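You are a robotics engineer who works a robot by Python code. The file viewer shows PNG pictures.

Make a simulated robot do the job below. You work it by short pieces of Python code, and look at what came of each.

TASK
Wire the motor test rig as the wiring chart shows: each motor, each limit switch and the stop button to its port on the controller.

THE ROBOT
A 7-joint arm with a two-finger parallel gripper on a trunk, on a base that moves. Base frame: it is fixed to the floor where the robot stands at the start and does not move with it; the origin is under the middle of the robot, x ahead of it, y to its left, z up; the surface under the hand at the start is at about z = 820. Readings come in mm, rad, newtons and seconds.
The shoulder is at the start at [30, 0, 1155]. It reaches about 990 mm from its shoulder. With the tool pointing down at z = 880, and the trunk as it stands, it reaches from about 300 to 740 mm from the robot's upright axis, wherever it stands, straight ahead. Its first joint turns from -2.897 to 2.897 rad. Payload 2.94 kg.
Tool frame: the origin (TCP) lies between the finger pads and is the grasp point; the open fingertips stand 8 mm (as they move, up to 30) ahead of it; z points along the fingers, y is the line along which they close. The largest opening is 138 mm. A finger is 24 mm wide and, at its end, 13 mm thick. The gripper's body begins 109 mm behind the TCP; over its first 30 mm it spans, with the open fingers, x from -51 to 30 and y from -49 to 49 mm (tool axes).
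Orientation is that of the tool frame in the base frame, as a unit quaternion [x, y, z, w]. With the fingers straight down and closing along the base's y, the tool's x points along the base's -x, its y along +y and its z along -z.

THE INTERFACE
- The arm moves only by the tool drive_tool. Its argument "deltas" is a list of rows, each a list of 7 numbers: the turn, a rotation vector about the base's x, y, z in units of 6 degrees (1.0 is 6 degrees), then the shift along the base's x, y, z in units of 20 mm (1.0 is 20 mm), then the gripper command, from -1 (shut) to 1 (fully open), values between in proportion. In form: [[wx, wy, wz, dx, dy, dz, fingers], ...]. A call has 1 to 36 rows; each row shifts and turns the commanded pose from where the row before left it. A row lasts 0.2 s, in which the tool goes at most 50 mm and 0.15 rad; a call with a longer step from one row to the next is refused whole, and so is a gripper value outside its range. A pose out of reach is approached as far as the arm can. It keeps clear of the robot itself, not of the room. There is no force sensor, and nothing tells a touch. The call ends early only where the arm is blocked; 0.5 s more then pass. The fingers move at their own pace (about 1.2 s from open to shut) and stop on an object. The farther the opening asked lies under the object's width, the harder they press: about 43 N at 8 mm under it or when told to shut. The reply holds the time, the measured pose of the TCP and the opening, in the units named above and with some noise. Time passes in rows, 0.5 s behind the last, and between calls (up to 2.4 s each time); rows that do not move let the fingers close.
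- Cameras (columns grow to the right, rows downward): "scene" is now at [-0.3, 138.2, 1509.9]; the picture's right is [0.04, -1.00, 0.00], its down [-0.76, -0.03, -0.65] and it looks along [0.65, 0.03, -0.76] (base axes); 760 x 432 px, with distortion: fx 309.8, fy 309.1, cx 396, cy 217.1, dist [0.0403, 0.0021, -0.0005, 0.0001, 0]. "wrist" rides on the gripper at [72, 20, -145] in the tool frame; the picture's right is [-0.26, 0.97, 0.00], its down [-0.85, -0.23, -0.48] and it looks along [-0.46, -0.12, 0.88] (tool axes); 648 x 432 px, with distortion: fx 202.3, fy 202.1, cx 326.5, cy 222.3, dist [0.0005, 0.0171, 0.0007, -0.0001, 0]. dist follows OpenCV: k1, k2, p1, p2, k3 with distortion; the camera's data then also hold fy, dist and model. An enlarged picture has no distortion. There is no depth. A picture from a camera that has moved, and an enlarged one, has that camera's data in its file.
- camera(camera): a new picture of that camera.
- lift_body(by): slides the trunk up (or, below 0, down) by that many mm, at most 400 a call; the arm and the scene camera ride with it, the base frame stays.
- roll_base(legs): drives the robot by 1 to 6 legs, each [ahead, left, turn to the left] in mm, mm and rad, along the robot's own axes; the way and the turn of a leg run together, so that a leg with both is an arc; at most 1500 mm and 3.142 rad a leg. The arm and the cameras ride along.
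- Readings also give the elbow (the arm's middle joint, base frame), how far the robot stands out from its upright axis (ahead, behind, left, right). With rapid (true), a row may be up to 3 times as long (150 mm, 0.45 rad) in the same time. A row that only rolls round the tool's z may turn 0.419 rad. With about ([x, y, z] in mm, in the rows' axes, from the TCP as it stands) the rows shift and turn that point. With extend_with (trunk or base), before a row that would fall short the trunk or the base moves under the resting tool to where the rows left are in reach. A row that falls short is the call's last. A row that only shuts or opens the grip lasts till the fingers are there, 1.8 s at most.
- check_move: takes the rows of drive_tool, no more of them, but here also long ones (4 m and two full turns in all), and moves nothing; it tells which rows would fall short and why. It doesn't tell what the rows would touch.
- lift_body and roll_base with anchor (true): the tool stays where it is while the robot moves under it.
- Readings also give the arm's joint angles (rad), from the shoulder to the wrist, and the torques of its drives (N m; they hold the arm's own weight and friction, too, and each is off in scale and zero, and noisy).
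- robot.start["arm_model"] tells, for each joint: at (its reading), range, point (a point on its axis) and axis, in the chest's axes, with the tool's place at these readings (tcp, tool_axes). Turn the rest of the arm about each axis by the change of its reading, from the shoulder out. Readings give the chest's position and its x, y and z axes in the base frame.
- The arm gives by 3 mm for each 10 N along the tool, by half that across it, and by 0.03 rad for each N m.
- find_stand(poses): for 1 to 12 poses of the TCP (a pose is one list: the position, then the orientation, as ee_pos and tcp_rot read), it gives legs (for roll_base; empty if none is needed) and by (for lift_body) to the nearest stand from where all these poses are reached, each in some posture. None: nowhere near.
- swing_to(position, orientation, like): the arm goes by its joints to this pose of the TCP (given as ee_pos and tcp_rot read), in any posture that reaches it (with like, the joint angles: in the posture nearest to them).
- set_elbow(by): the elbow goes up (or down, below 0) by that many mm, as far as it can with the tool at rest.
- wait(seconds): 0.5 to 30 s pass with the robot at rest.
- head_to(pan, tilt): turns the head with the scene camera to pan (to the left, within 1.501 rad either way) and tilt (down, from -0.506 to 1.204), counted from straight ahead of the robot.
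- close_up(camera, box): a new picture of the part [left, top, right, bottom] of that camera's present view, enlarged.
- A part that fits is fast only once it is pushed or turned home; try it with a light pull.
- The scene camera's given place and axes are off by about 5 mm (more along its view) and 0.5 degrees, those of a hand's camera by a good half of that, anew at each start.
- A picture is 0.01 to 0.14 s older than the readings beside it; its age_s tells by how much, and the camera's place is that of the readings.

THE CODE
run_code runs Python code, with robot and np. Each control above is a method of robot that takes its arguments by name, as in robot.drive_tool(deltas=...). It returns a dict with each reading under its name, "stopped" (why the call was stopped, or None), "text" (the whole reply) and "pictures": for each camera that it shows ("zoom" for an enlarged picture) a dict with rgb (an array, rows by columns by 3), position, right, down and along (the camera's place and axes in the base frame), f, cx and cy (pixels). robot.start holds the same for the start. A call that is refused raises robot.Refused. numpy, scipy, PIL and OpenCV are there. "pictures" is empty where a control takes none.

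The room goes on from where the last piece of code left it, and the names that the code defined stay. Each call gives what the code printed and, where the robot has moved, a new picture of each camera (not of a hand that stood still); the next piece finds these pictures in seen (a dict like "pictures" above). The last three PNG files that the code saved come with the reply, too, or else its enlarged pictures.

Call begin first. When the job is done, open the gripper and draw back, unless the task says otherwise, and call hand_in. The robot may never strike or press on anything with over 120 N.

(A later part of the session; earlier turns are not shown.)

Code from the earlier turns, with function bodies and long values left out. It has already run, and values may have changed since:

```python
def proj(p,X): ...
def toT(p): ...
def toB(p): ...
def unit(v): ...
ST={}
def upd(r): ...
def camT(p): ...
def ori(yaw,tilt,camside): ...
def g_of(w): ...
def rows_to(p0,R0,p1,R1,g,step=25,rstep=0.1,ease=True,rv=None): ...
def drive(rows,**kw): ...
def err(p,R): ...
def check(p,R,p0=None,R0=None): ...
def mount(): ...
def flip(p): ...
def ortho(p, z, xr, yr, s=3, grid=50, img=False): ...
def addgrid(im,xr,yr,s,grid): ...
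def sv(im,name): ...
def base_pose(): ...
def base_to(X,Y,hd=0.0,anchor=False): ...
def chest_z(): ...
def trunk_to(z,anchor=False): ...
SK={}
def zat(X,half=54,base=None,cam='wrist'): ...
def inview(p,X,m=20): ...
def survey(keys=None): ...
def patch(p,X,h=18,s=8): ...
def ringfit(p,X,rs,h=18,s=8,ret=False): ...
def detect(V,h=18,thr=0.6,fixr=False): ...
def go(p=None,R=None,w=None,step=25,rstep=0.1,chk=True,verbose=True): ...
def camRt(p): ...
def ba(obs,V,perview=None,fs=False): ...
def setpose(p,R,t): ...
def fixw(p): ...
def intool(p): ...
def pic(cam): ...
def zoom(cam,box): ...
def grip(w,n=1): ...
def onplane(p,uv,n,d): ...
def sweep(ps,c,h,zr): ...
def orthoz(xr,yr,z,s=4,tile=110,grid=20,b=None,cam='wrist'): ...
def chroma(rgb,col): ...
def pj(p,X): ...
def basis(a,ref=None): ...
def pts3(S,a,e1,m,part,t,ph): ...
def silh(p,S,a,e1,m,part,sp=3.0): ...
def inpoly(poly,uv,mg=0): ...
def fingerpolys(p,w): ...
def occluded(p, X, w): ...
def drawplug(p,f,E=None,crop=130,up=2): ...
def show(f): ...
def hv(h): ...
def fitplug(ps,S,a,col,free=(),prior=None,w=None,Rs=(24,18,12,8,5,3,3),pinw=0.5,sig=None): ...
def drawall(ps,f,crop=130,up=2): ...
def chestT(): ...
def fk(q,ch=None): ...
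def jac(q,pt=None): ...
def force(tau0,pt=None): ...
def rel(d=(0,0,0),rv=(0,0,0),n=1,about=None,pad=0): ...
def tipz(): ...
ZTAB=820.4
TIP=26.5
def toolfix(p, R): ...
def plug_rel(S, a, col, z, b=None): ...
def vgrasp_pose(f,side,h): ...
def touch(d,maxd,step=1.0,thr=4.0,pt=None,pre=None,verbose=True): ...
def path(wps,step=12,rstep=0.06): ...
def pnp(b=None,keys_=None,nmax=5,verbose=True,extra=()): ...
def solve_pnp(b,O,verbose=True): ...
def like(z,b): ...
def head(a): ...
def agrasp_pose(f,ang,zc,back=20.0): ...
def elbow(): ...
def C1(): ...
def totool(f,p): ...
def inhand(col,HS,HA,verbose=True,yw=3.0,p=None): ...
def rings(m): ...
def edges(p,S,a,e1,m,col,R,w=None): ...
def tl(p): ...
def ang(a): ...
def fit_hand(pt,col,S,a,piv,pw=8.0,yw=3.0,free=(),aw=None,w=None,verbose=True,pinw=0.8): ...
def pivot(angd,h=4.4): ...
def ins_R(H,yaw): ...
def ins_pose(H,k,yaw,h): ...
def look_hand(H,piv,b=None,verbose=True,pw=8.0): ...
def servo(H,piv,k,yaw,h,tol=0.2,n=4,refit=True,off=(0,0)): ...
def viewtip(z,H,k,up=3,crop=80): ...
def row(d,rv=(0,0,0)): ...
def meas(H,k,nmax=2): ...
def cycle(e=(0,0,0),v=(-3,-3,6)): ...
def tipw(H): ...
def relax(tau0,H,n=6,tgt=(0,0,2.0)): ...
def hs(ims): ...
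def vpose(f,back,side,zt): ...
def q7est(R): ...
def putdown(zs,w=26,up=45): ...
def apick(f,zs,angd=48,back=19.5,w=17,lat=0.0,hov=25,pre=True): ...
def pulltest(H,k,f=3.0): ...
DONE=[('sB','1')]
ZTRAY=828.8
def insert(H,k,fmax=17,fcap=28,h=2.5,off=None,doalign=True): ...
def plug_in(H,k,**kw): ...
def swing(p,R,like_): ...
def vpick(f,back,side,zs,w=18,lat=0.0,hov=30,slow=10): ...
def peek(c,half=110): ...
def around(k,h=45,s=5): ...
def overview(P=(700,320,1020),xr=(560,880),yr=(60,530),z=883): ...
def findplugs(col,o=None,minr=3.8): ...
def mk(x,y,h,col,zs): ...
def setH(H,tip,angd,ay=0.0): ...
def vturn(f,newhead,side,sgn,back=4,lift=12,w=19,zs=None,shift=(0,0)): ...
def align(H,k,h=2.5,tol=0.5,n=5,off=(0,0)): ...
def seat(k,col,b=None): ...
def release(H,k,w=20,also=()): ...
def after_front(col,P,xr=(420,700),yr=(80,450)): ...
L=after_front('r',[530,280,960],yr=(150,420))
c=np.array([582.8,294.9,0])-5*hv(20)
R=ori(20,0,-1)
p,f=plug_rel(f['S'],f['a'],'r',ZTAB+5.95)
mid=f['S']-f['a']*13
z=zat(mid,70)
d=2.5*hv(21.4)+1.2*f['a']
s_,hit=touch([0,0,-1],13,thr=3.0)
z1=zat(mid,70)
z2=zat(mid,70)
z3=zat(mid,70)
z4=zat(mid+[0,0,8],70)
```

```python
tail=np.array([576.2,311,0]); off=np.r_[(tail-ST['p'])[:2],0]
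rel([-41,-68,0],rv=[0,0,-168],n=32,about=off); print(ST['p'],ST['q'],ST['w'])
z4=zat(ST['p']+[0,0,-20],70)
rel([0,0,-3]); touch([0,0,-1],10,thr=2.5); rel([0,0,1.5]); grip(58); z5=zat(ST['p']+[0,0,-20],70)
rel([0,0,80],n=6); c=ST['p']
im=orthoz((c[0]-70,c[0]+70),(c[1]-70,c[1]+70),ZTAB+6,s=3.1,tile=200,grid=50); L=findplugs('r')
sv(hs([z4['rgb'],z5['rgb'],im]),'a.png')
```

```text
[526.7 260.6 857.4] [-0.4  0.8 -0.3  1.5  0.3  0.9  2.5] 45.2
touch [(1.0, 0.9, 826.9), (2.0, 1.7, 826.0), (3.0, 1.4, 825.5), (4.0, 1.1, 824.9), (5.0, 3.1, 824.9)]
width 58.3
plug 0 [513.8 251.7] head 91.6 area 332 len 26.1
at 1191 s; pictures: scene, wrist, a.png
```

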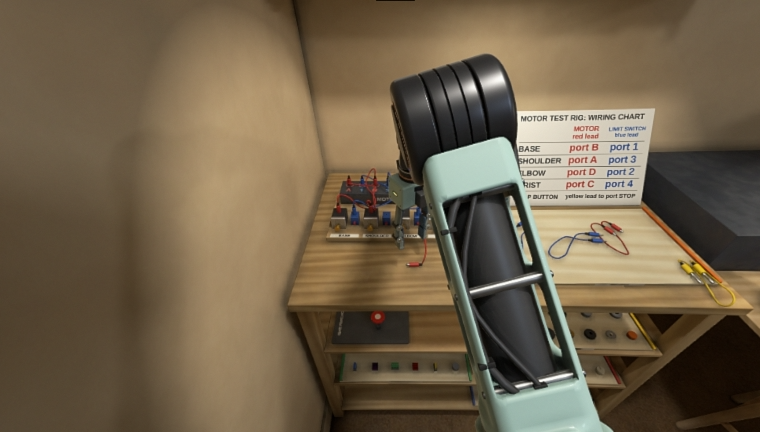

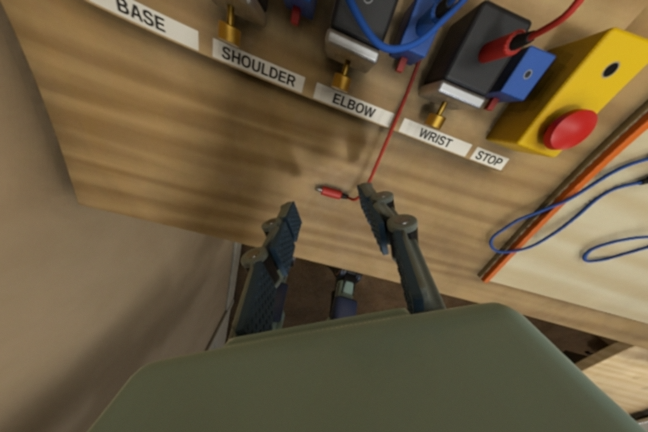

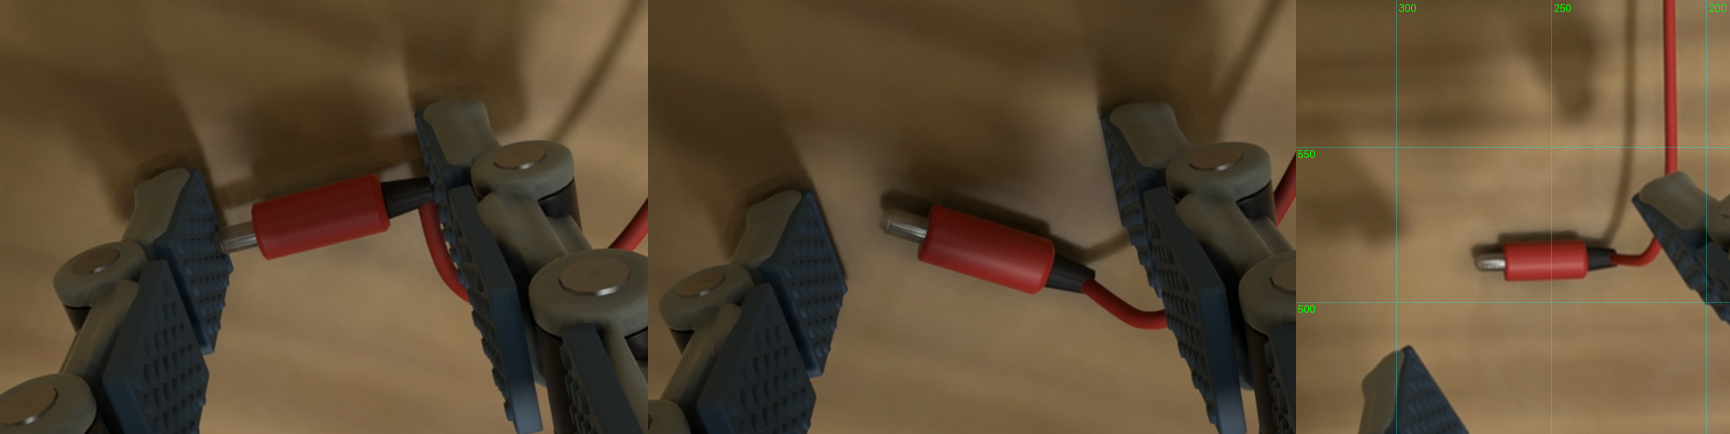

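```python
f=L[0]
go([515,225,950],ori(-88,-20,-1),w=24,step=15)
H,PIV,ims=apick(f,ZTAB)
sv(hs(ims),'a.png')
```

```text
at [515.6 225.2 950.9] err [-0.6 -0.2 -0.9] [0.  0.1 0.1] w 24.4 q [0.06, 0.61, 0.02, 1.57, 0.4, 1.03, 1.28]
at [513.1 232.4 912.8] err [ 1.2  1.2 -0.8] [0.3 0.3 0.1] w 22.6 q [0.37, 0.83, 0.21, 1.55, 0.74, 1.13, 0.89]
elbow [ 250.5   56.5 1318.2]
S [514.59, 266.87, 826.35] a [-0.036, 0.999, -0.0] head 92.1 n 82 med 0.26 {'rb': 5.95, 'Lb': 26.07, 'rp': 2.66, 'Lp': 9.31, 'ct': 1.78, 'rt': 1.67, 'rr': 3.7}
corr [1.4 0.2 0.9] [-0.4 -0.2  0.3]
S [514.98, 267.99, 826.35] a [-0.043, 0.999, -0.0] head 92.4 n 106 med 0.48 {'rb': 5.95, 'Lb': 26.07, 'rp': 2.66, 'Lp': 9.31, 'ct': 1.78, 'rt': 1.67, 'rr': 3.7}
corr [-0.4  1.3 -1.2] [-0.4 -0.2  0.6]
touch [(1.0, -0.5, 825.0), (2.0, -0.3, 823.8), (3.0, -0.4, 823.0), (4.0, -1.3, 823.1), (5.0, 0.7, 822.7), (6.0, 2.3, 822.6), (7.0, 4.8, 822.6)]
width 12.0
contact height 1.56 table-based S [4.93, -0.45, 38.96] ang 41.6
hand S [5.5, -0.32, 37.84] ang 44.95 ay -1.42 tip [12.08, -0.55, 44.42] pivoff 0.01 back 20.2 n 71 med 0.26 {}
hand S [5.49, -0.31, 37.87] ang 44.89 ay -2.04 tip [12.05, -0.64, 44.47] pivoff 0.03 back 20.2 n 100 med 0.26 {}
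at 1206 s; pictures: scene, wrist, a.png
```

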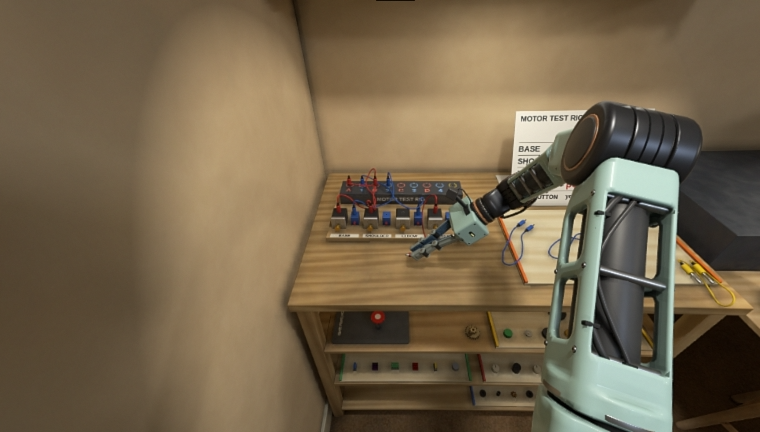

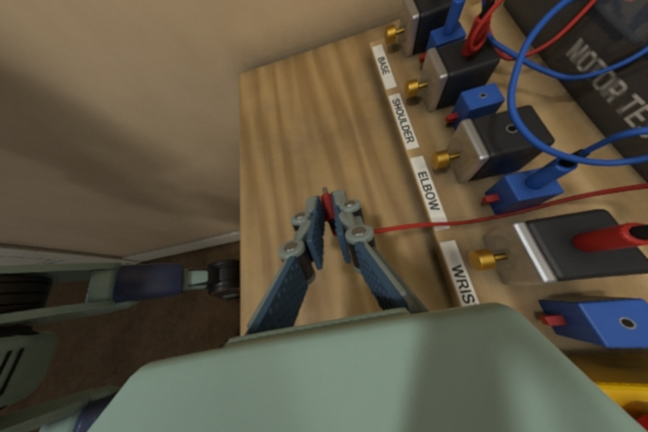

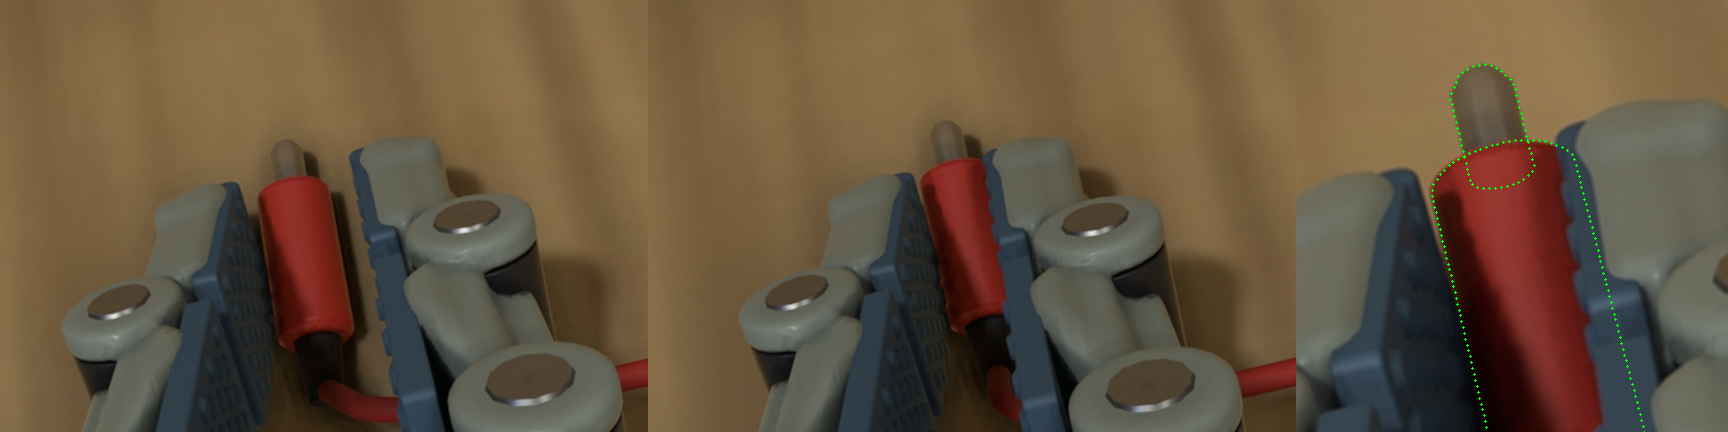

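```python
path([([545,215,990],ori(-70,-25,-1)),([590,205,1070],ori(-30,5,-1)),([650,215,1090],ori(0,35,-1))],step=12,rstep=0.07)
z=peek([700,250,930],60); z2=zat(np.array([720,230,920.]),100)
sv(hs([z,flip(z2)]),'a.png'); print(elbow())
```

```text
at [ 651.1  214.5 1092.3] err [-1.1  0.5 -2.3] [0.2 0.  0.2] w 12.0 q [-0.03, 0.44, 0.11, 1.51, -0.22, 0.6, 0.28]
[ 161.6  161.2 1408.9]
at 1213 s; pictures: scene, wrist, a.png
```

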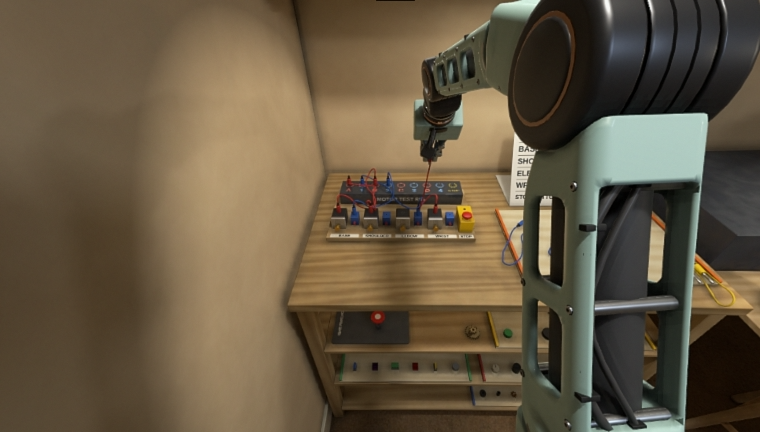

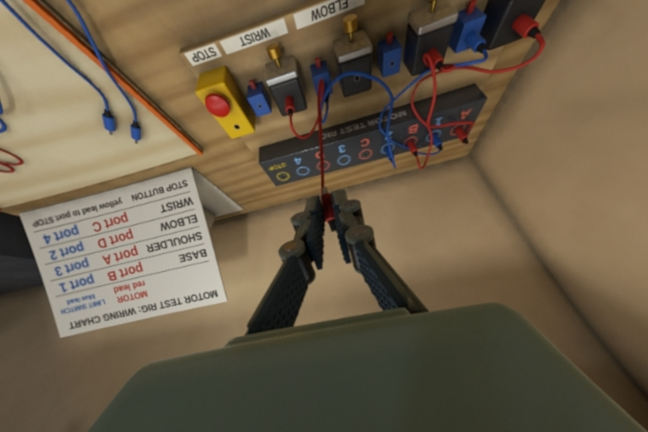

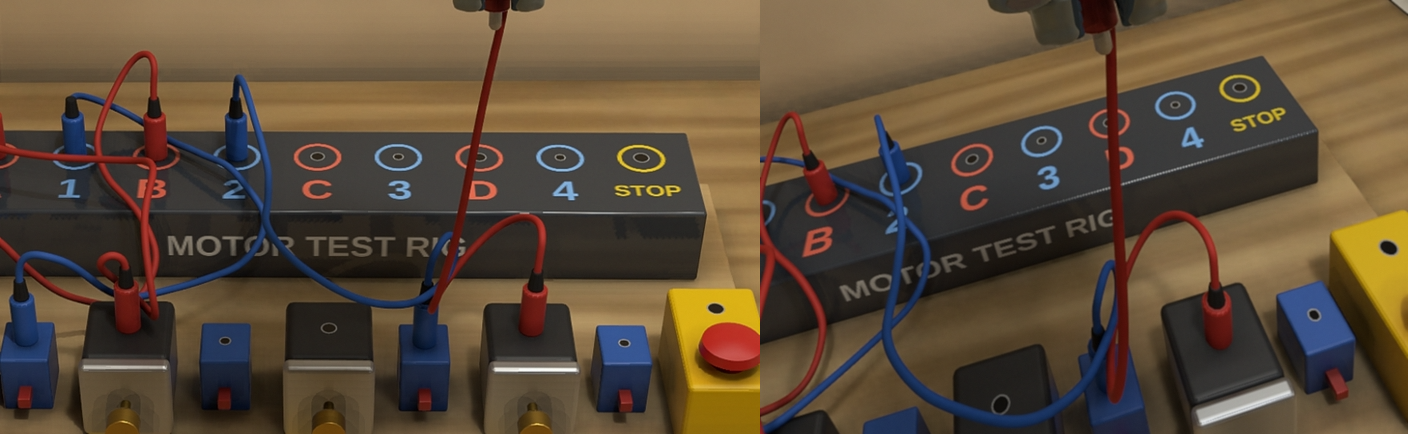

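```python
P,R=ins_pose(H,'C',0,130)
base_to(25,175,anchor=True)
go([745,250,1090],R,step=12)
trunk_to(980,anchor=True)
P,R=ins_pose(H,'C',0,60); go(P,R,step=10)
H,z,b=servo(H,PIV,'C',0,18,tol=0.4)
sv(hs([flip(z),flip(zat(SK['C']+[0,0,20],110))]),'a.png'); print(elbow())
```

```text
base (array([ 26.1, 173. ]), 0.008999999999999952) tcp [ 651.4  214.6 1092.8]
at [ 744.5  249.6 1089.6] err [0.5 0.4 0.4] [ 0.3 -0.1 -0.3] w 12.0 q [-0.13, 0.41, 0.02, 1.65, -0.33, 0.32, 0.42]
chest 981.2 tcp [ 744.4  249.8 1090. ]
at [793.2 289.3 984.1] err [-0.6 -1.  -0.9] [ 0.1 -0.1  0.2] w 12.0 q [-0.18, 0.54, 0.02, 1.4, -0.34, 0.45, 0.46]
servo e [0.4, -0.94, -42.86] rv [-0.5, -0.9, 0.1] ang 45.7 tip [12.22, -0.3, 44.02] pnp 5 med 0.31
servo e [-0.09, 0.51, 1.41] rv [-0.4, 0.2, 0.0] ang 45.6 tip [12.19, -0.31, 44.05] pnp 4 med 0.51
servo e [0.31, 0.56, -0.43] rv [-0.5, 0.1, 0.0] ang 45.7 tip [12.22, -0.28, 44.02] pnp 4 med 0.45
servo e [0.14, -0.52, -0.47] rv [-0.5, 0.0, 0.0] ang 45.7 tip [12.22, -0.28, 44.03] pnp 4 med 0.49
servo e [-0.06, -0.49, 0.62] rv [-0.5, -0.0, 0.1] ang 45.7 tip [12.22, -0.28, 44.01] pnp 4 med 0.49
[ 277.8  226.  1260.5]
at 1228 s; pictures: scene, wrist, a.png
```

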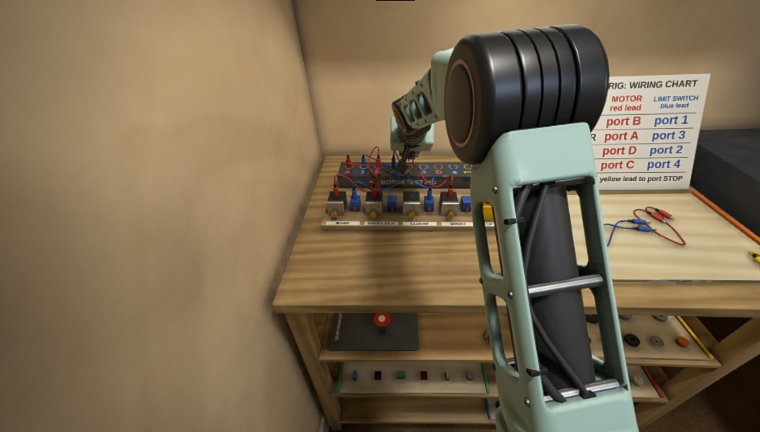

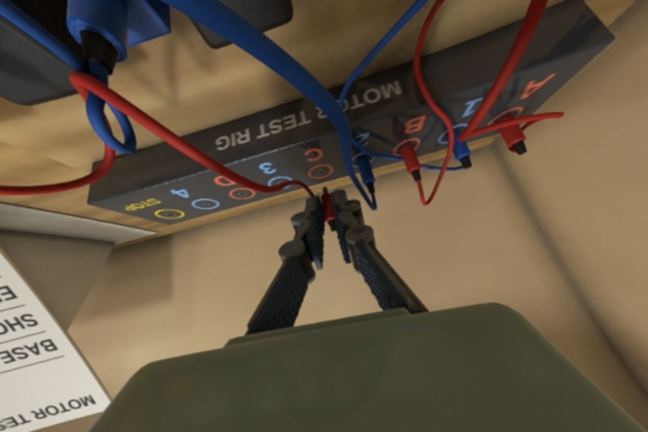

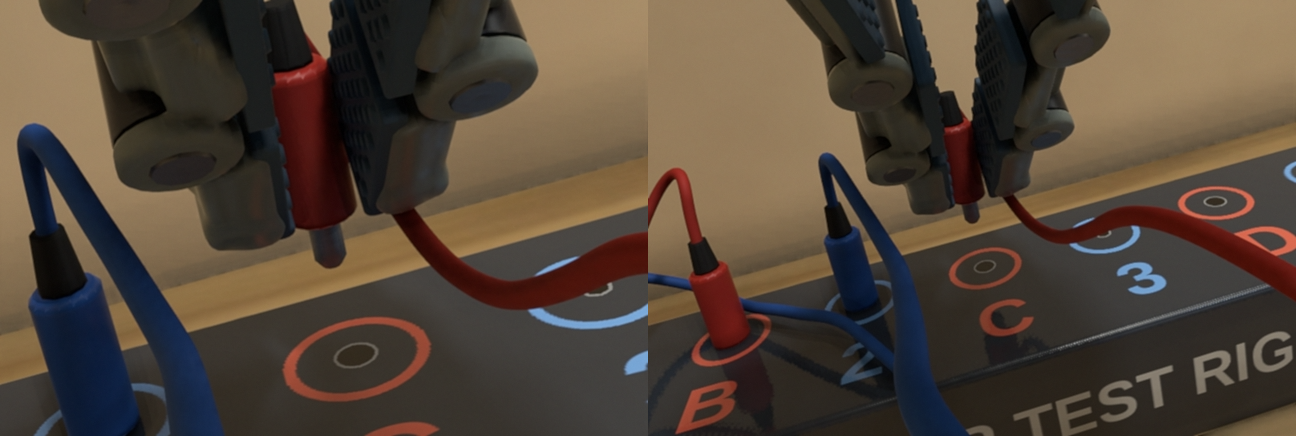

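```python
ok=plug_in(H,'C',fcap=24)
print(ok)
```

```text
align [1.2, -1.97, 1.84] 3
align [0.67, 1.43, 3.2] 4
align [0.36, 0.37, 2.67] 4
(0.3 0.4 1.5|-1 -0 0) (0.3 0.4 0.4|-1 -0 1) (0.7 -0.0 -0.7|-1 -0 2) (0.7 -0.1 -1.6|1 0 2) (0.4 0.2 -2.2|-0 0 4) (1.2 -0.4 -3.1|-0 -0 4) (0.4 0.2 -3.2|-2 -1 7) (0.9 -0.2 -4.4|-1 -1 7) (0.9 -0.1 -4.4|-3 -1 9) (0.7 -0.1 -4.8|1 -1 9) (0.5 0.1 -5.0|0 -1 11) (0.2 0.4 -5.4|-2 -1 12) (0.8 -0.0 -8.7|-0 0 11) (0.8 0.0 -8.8|-1 0 13) (0.6 0.1 -9.0|-1 1 13) (0.7 0.0 -9.3|-2 1 16) (0.7 0.0 -9.5|-3 1 18)
seated
pull [np.float64(13.0), np.float64(10.5), np.float64(6.3), np.float64(3.6), np.float64(1.9), np.float64(-0.5), np.float64(-1.1), np.float64(-4.3)] depth -9.48 -> -9.76
holds True
True
at 1242 s; pictures: scene, wrist, a.png
```

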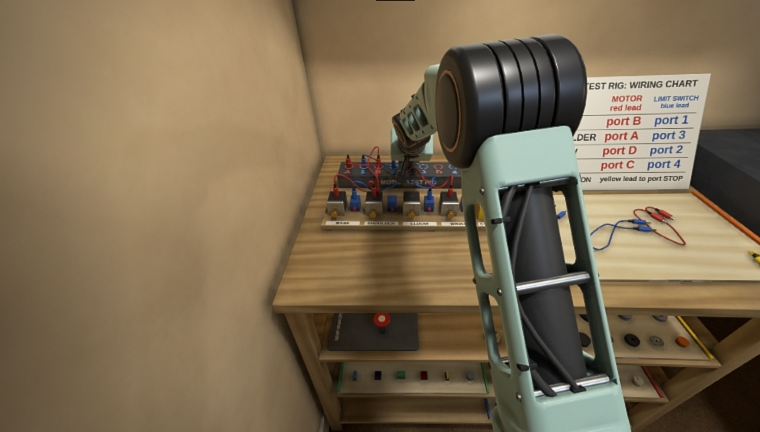

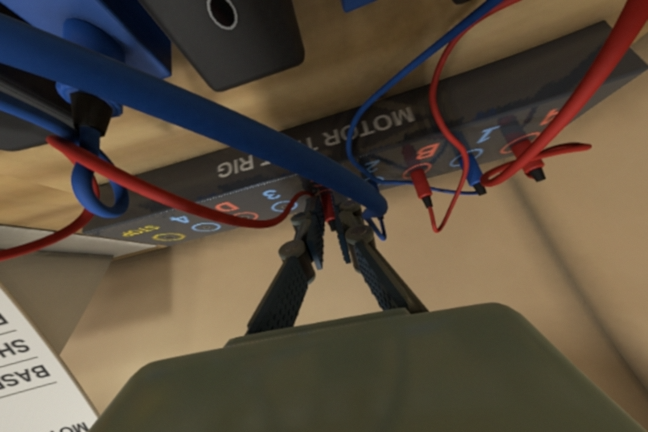

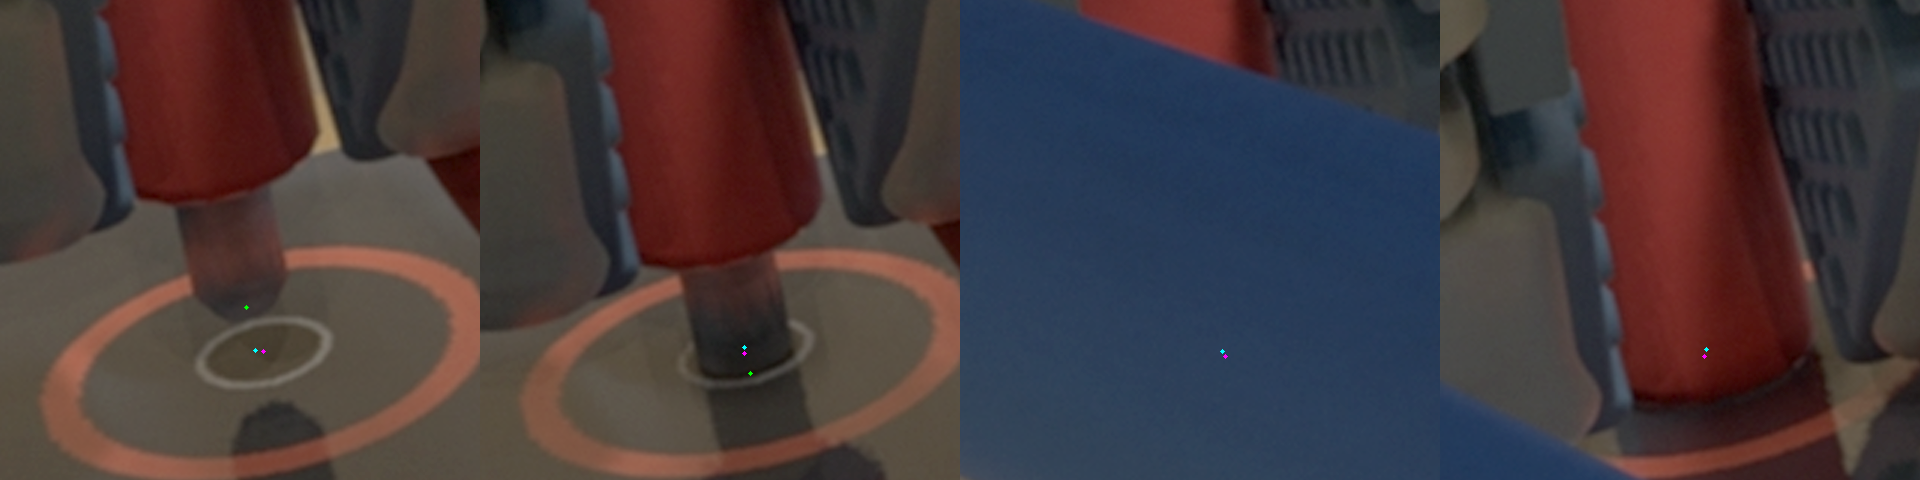

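```python
ims=release(H,'C'); DONE.append(('mW','C')) if ('mW','C') not in DONE else None
sv(hs(ims),'a.png')
go([730,280,1060],ori(0,25,-1),step=15); trunk_to(1120,anchor=True)
sv(overview((700,280,1050)),'b.png'); print(DONE)
```

```text
relaxed [-1.7  0.1  2. ]
width 19.8
seat C gap -0.05 dxy [0.03, -0.26] n 138 med 1.02 pnp 6
at [ 729.8  280.3 1059.3] err [ 0.2 -0.3  0.7] [-0.3  0.1 -0. ] w 19.8 q [-0.13, 0.55, 0.09, 1.02, -0.14, 1.15, 0.24]
chest 1117.3 tcp [ 731.4  279.5 1057.7]
at [ 699.4  281.3 1052.5] err [ 0.6 -1.3 -2.5] [-0.  -0.   0.2] w 137.9 q [-0.11, 0.93, 0.14, 0.7, -0.1, 1.56, 0.2]
[('sB', '1'), ('mB', 'B'), ('mS', 'A'), ('sE', '2'), ('mW', 'C')]
at 1254 s; pictures: scene, wrist, a.png, b.png
```

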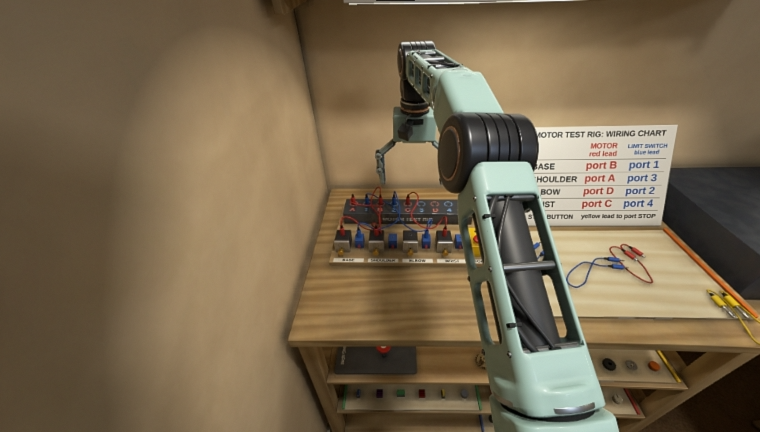

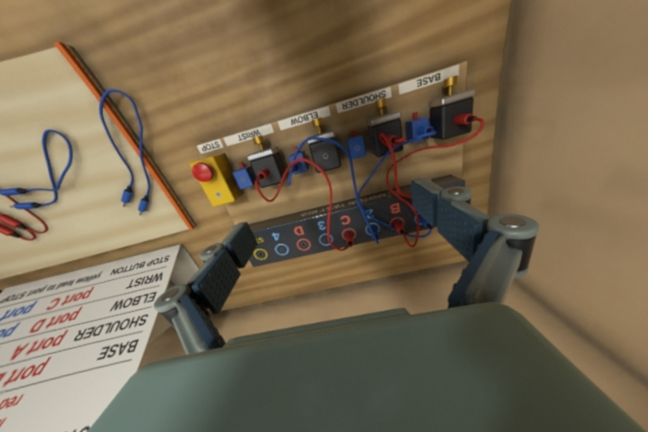

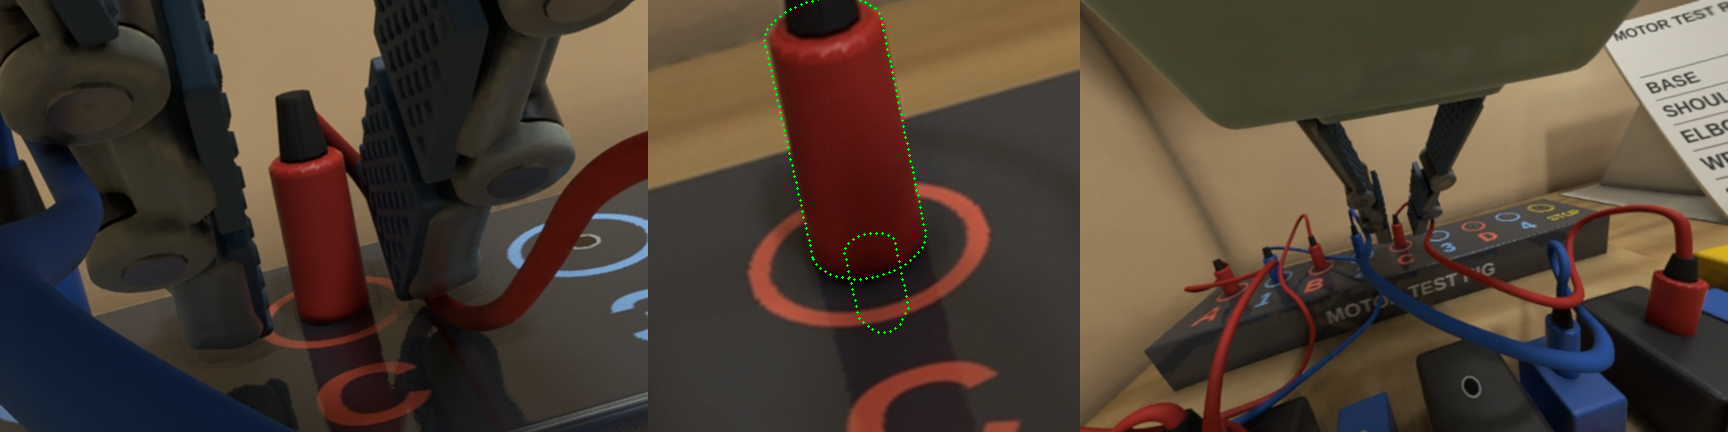

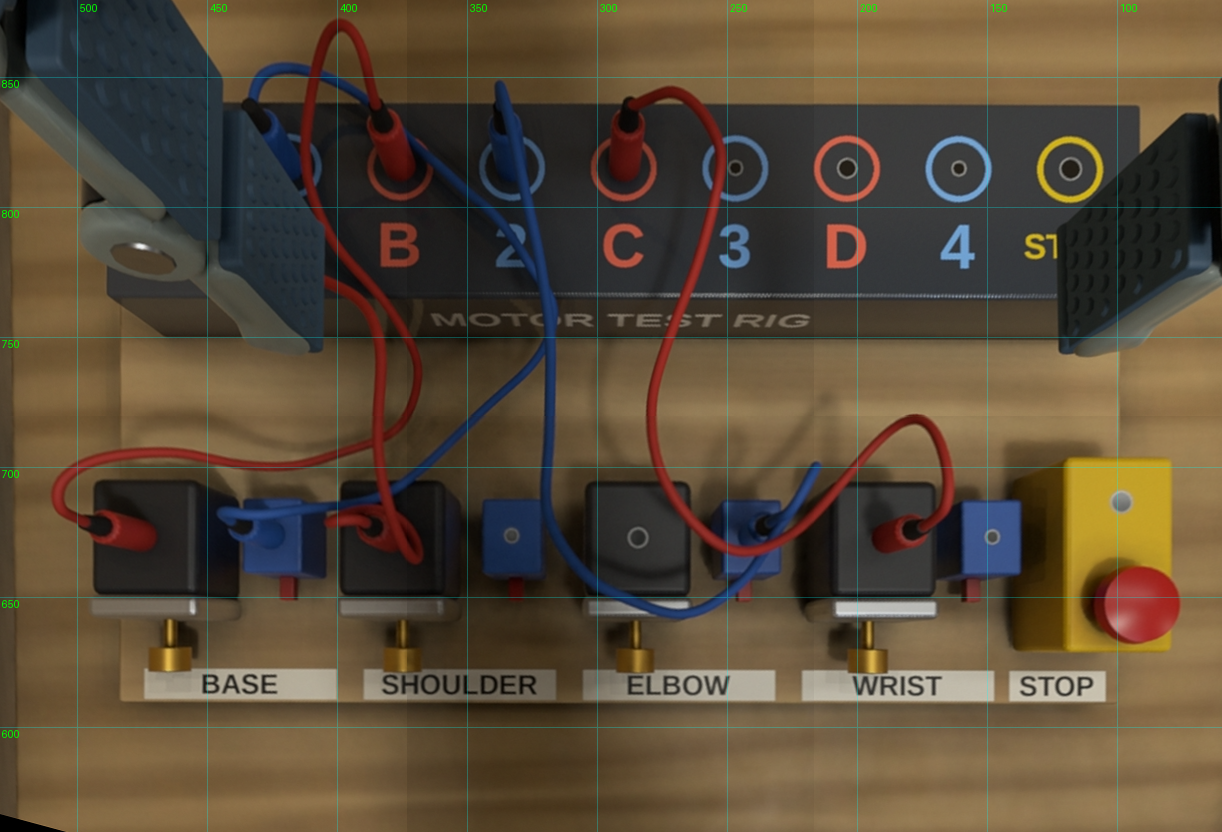

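```python
go([600,200,1120],ori(0,0,-1),step=20)
trunk_to(1170)
base_to(30,-40)
go([590,-130,1020],ori(0,-8,-1),w=138,step=20)
im=orthoz((430,760),(-400,30),ZTRAY+6,s=2.6,tile=150,grid=50); sv(im,'a.png'); L=findplugs('b'); Lr=findplugs('r')
```

```text
at [ 600.4  200.9 1118.8] err [-0.4 -0.9  1.2] [ 0.3 -0.2 -0.4] w 137.9 q [0.05, 0.47, 0.14, 1.29, -0.07, 1.38, 0.09]
chest 1171.7 tcp [ 599.6  199.9 1172.4]
base (array([ 29.9, -37.9]), 0.002999999999999947) tcp [ 602.4  -11.7 1172.1]
at [ 591.  -129.6 1020.2] err [-1.  -0.4 -0.2] [-0.3  0.  -0.2] w 137.9 q [0.22, 0.68, 0.09, 1.4, -0.08, 1.2, -0.12]
plug 0 [ 681.8 -380.5] head 126.7 area 522 len 46.6
plug 1 [677.3 -81. ] head -49.4 area 333 len 26.6
plug 2 [654.2 -98.2] head -49.3 area 328 len 26.7
plug 3 [ 628.7 -274.4] head -98.8 area 333 len 27.0
plug 4 [ 602.4 -271.5] head -95.9 area 322 len 26.9
plug 0 [563.  -26.1] head 1.2 area 584 len 70.0
plug 1 [484.8 -27.8] head 1.2 area 544 len 64.3
at 1263 s; pictures: scene, wrist, a.png
```

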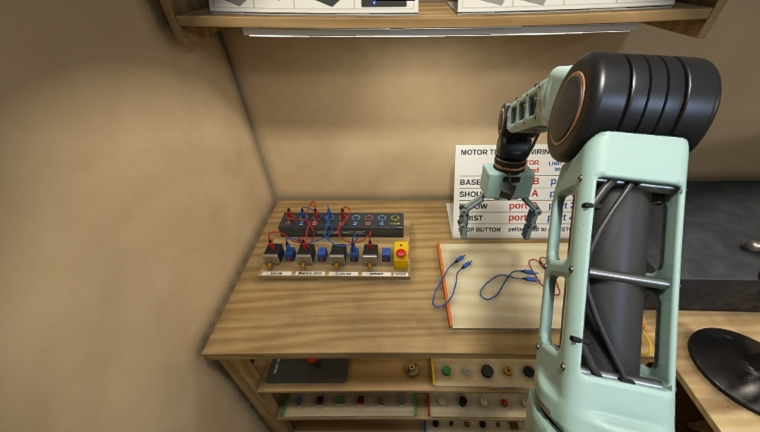

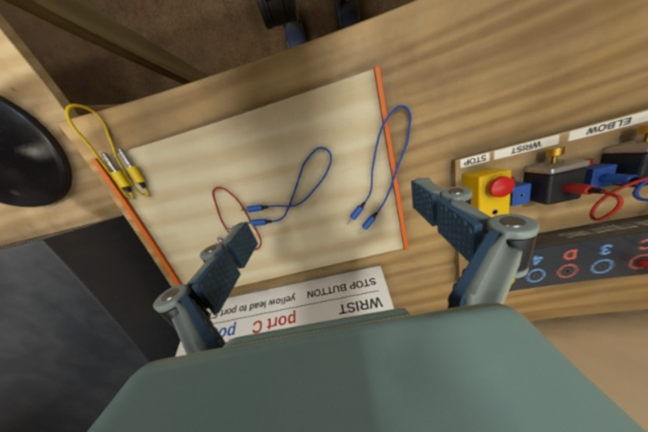

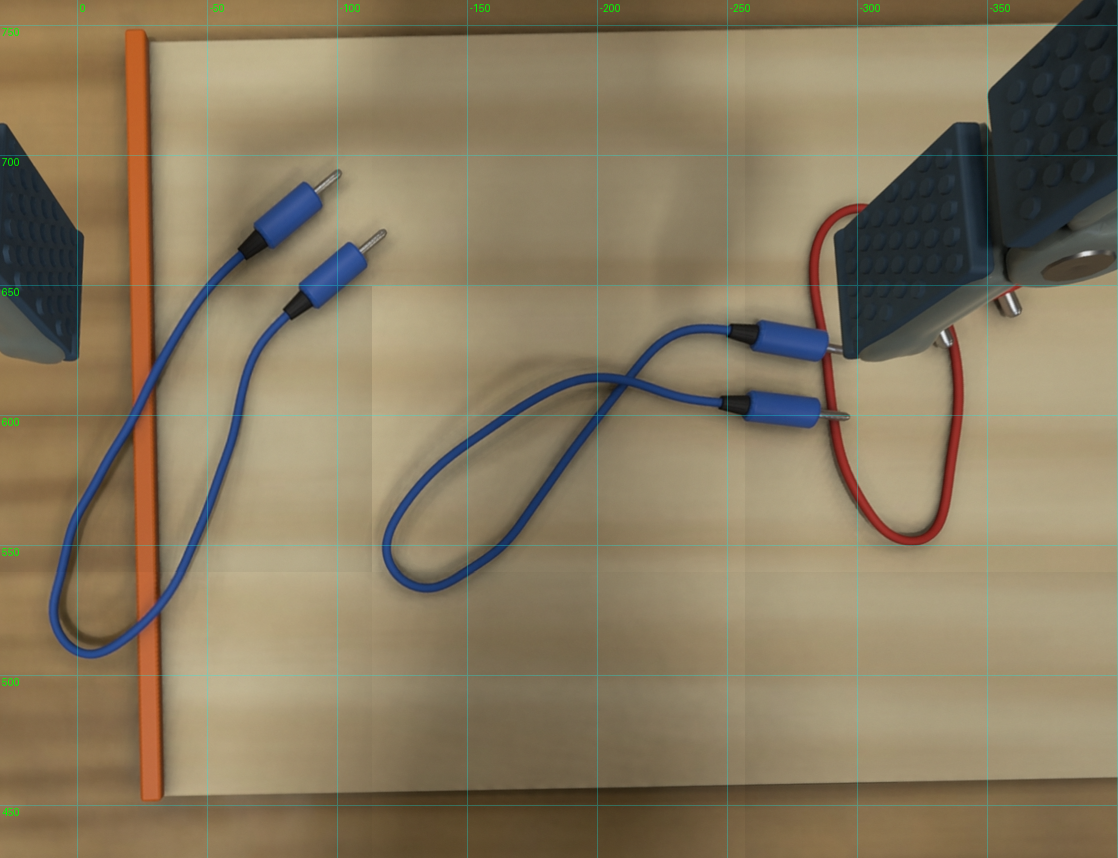

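```python
f=L[2]
go([620,-70,1000],ori(65,-10,-1),w=24,step=20)
go([620,-70,980],ori(131,-25,-1),w=24,step=20); print(elbow())
H,PIV,ims=apick(f,ZTRAY,lat=-0.5)
sv(hs(ims),'a.png')
```

```text
at [619.5 -70.9 999.3] err [0.5 0.9 0.7] [ 0.1 -0.   0.2] w 23.3 q [0.16, 0.73, 0.27, 1.4, -0.37, 1.14, -0.9]
at [619.8 -70.2 979.7] err [0.2 0.2 0.3] [-0.2  0.1 -0. ] w 23.3 q [0.14, 0.58, 0.31, 1.82, -0.89, 0.7, -1.49]
[ 285.7  -57.8 1452.4]
at [640.4 -83.7 919.6] err [ 1.9 -0.8  0.8] [-0.3  0.1  0.1] w 21.7 q [-0.24, 0.78, -0.01, 1.91, -1.59, 0.71, -0.62]
elbow [ 333.9   28.3 1404.3]
S [661.55, -108.13, 834.75] a [0.647, -0.763, -0.0] head -49.7 n 115 med 0.27 {'rb': 5.95, 'Lb': 26.1, 'rp': 1.6, 'Lp': 13.9, 'ct': 2.5, 'rt': 0.9, 'rr': 3.7}
corr [-1.4  0.8  0.9] [ 0.3  0.1 -0.5]
S [663.03, -108.97, 834.75] a [0.645, -0.764, -0.0] head -49.8 n 129 med 0.26 {'rb': 5.95, 'Lb': 26.1, 'rp': 1.6, 'Lp': 13.9, 'ct': 2.5, 'rt': 0.9, 'rr': 3.7}
corr [-1.   0.2 -0.2] [ 0.3  0.2 -0.5]
touch [(1.0, -0.7, 835.7), (2.0, -0.2, 834.1), (3.0, 0.3, 831.4), (4.0, -0.7, 830.9), (5.0, 2.3, 830.8), (6.0, 3.6, 830.8)]
width 12.0
contact height 1.42 table-based S [5.86, 0.5, 37.42] ang 41.7
hand S [5.31, 0.45, 39.15] ang 42.07 ay 0.44 tip [14.63, 0.55, 49.47] pivoff 0.02 back 21.0 n 96 med 0.45 {}
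hand S [5.31, 0.43, 39.2] ang 41.96 ay 0.21 tip [14.6, 0.48, 49.53] pivoff 0.02 back 21.0 n 116 med 0.27 {}
at 1281 s; pictures: scene, wrist, a.png
```

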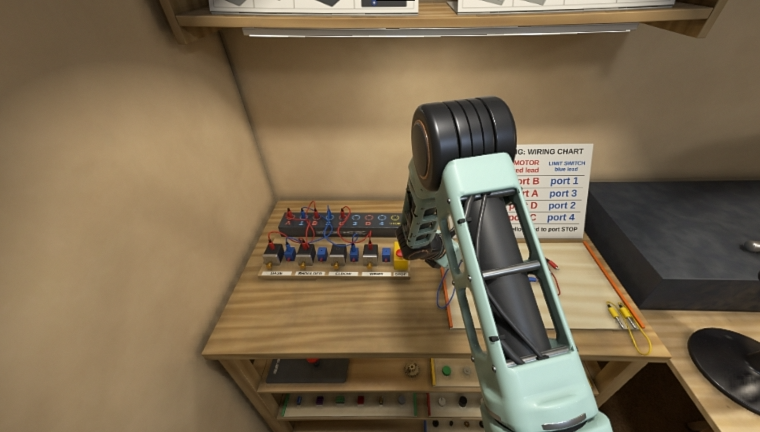

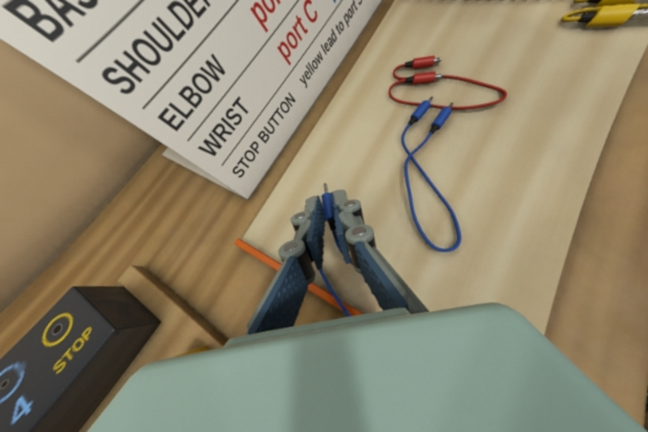

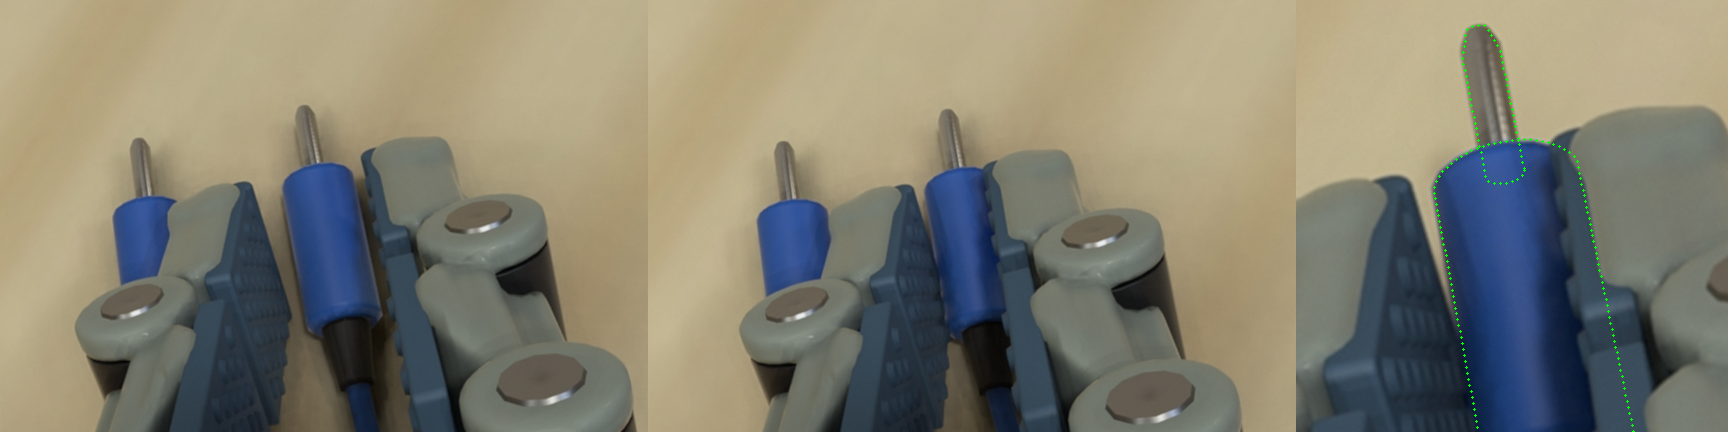

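```python
path([([620,-75,1000],ori(131,-25,-1)),([600,-70,1100],ori(65,-8,-1)),([580,-60,1190],ori(0,10,-1)),([560,-55,1265],ori(0,20,-1))],step=12,rstep=0.08)
print(elbow())
robot.wait(seconds=1.0)
sv(hs([flip(pic('wrist')),peek([560,-55,1000],130)]),'a.png')
```

```text
at [ 560.8  -55.1 1266.1] err [-0.8  0.1 -1.1] [ 0.4 -0.1  0.1] w 12.0 q [0.15, 0.06, 0.12, 1.63, -0.0, 1.1, -0.03]
[ 115.1  -43.4 1528.8]
at 1293 s; pictures: scene, wrist, a.png
```

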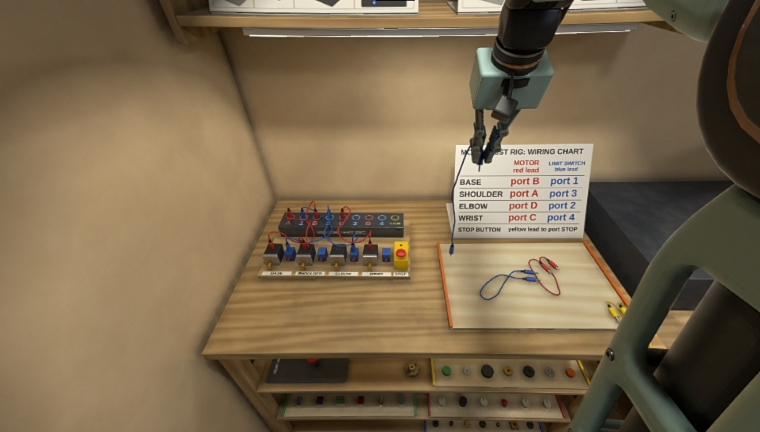

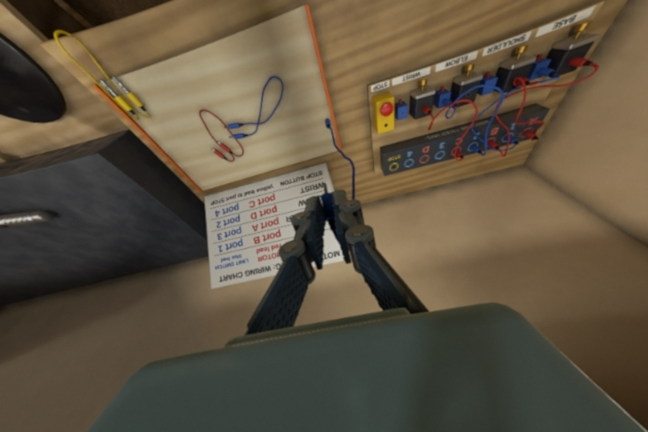

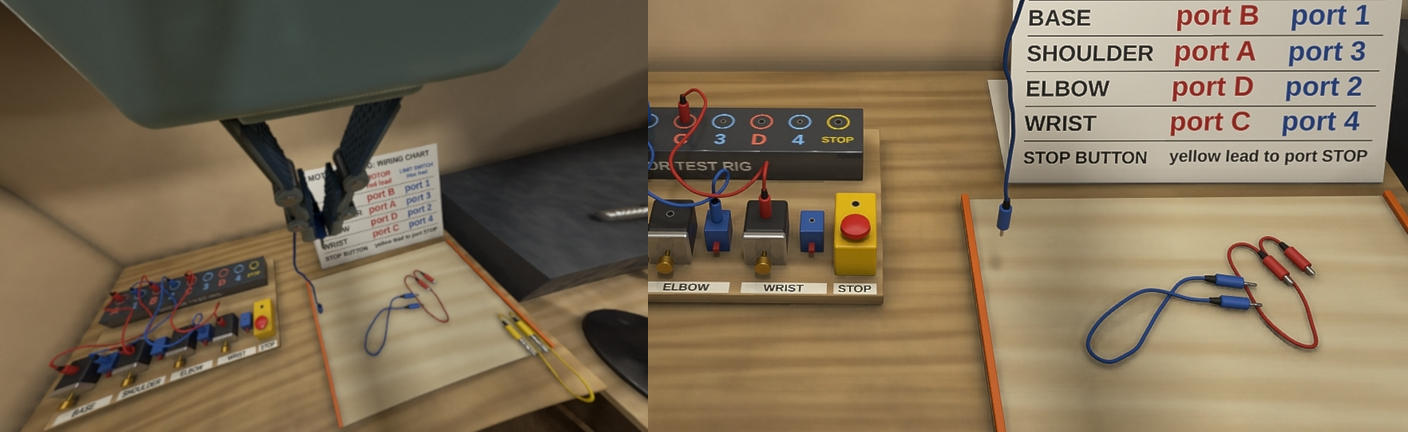

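```python
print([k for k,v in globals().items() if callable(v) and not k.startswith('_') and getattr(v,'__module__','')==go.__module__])
def ray2(b,uv):
    from scipy.optimize import least_squares
    d0=b['along']+b['right']*(uv[0]-b['cx'])/b['f']+b['down']*(uv[1]-b['cy'])/b['f']; d0=unit(d0)
    r=least_squares(lambda d: np.r_[np.ravel(proj(b,b['position']+500*d))-uv,(np.linalg.norm(d)-1)*100],d0); return unit(r.x)
def tri2(obs):
    A=np.zeros((3,3));B=np.zeros(3)
    for b,uv in obs:
        d=ray2(b,np.array(uv,float)); M=np.eye(3)-np.outer(d,d); A+=M; B+=M@b['position']
    X=np.linalg.solve(A,B); return X,[np.round(np.ravel(proj(b,X))-uv,1).tolist() for b,uv in obs]
bw=pic('wrist'); bs=pic('scene')
print(tri2([(bw,(327,123)),(bs,(451,249))]))
```

```text
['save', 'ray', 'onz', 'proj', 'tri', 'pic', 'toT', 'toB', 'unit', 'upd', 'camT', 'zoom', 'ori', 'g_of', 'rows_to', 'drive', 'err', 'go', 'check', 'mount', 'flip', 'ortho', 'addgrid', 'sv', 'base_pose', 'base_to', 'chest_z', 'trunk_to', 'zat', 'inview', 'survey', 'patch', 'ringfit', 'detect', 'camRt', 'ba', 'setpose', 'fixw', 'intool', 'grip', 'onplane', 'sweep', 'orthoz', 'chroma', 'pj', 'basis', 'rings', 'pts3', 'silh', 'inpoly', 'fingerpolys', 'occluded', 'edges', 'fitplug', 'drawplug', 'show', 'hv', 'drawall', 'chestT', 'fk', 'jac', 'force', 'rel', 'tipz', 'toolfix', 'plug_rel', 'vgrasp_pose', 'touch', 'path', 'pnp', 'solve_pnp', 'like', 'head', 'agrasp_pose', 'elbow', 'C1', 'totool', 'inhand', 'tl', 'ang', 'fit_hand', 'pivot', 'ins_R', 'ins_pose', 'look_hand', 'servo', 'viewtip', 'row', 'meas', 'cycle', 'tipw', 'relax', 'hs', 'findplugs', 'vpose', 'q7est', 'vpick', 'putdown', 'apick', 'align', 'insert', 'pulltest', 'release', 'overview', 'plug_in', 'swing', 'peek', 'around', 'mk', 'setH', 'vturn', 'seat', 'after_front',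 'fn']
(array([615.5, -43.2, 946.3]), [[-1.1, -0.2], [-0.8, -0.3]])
at 1293 s; pictures: none, as the robot has not moved
```

```python
go([500,-55,1265],step=8)
base_to(-50,165)
go([425,335,1235],ori(0,20,-1),step=8); robot.wait(seconds=2.0)
bw=pic('wrist'); bs=pic('scene'); print(elbow())
sv(hs([bw['rgb'],bs['rgb']]),'a.png')
```

```text
at [ 497.5  -54.5 1265.4] err [ 2.5 -0.5 -0.4] [0. 0. 0.] w 12.0 q [-0.25, -0.12, -0.27, 1.81, -0.04, 1.1, -0.0]
base (array([-46.2, 160.6]), 0.014999999999999958) tcp [ 419.3  149.1 1266.2]
at [ 423.4  335.6 1235.7] err [ 1.6 -0.6 -0.7] [-0.2 -0.2  0.3] w 12.0 q [-0.43, 0.02, 0.01, 1.76, -0.17, 1.05, 0.52]
[  16.8  181.3 1528.9]
at 1306 s; pictures: scene, wrist, a.png
```

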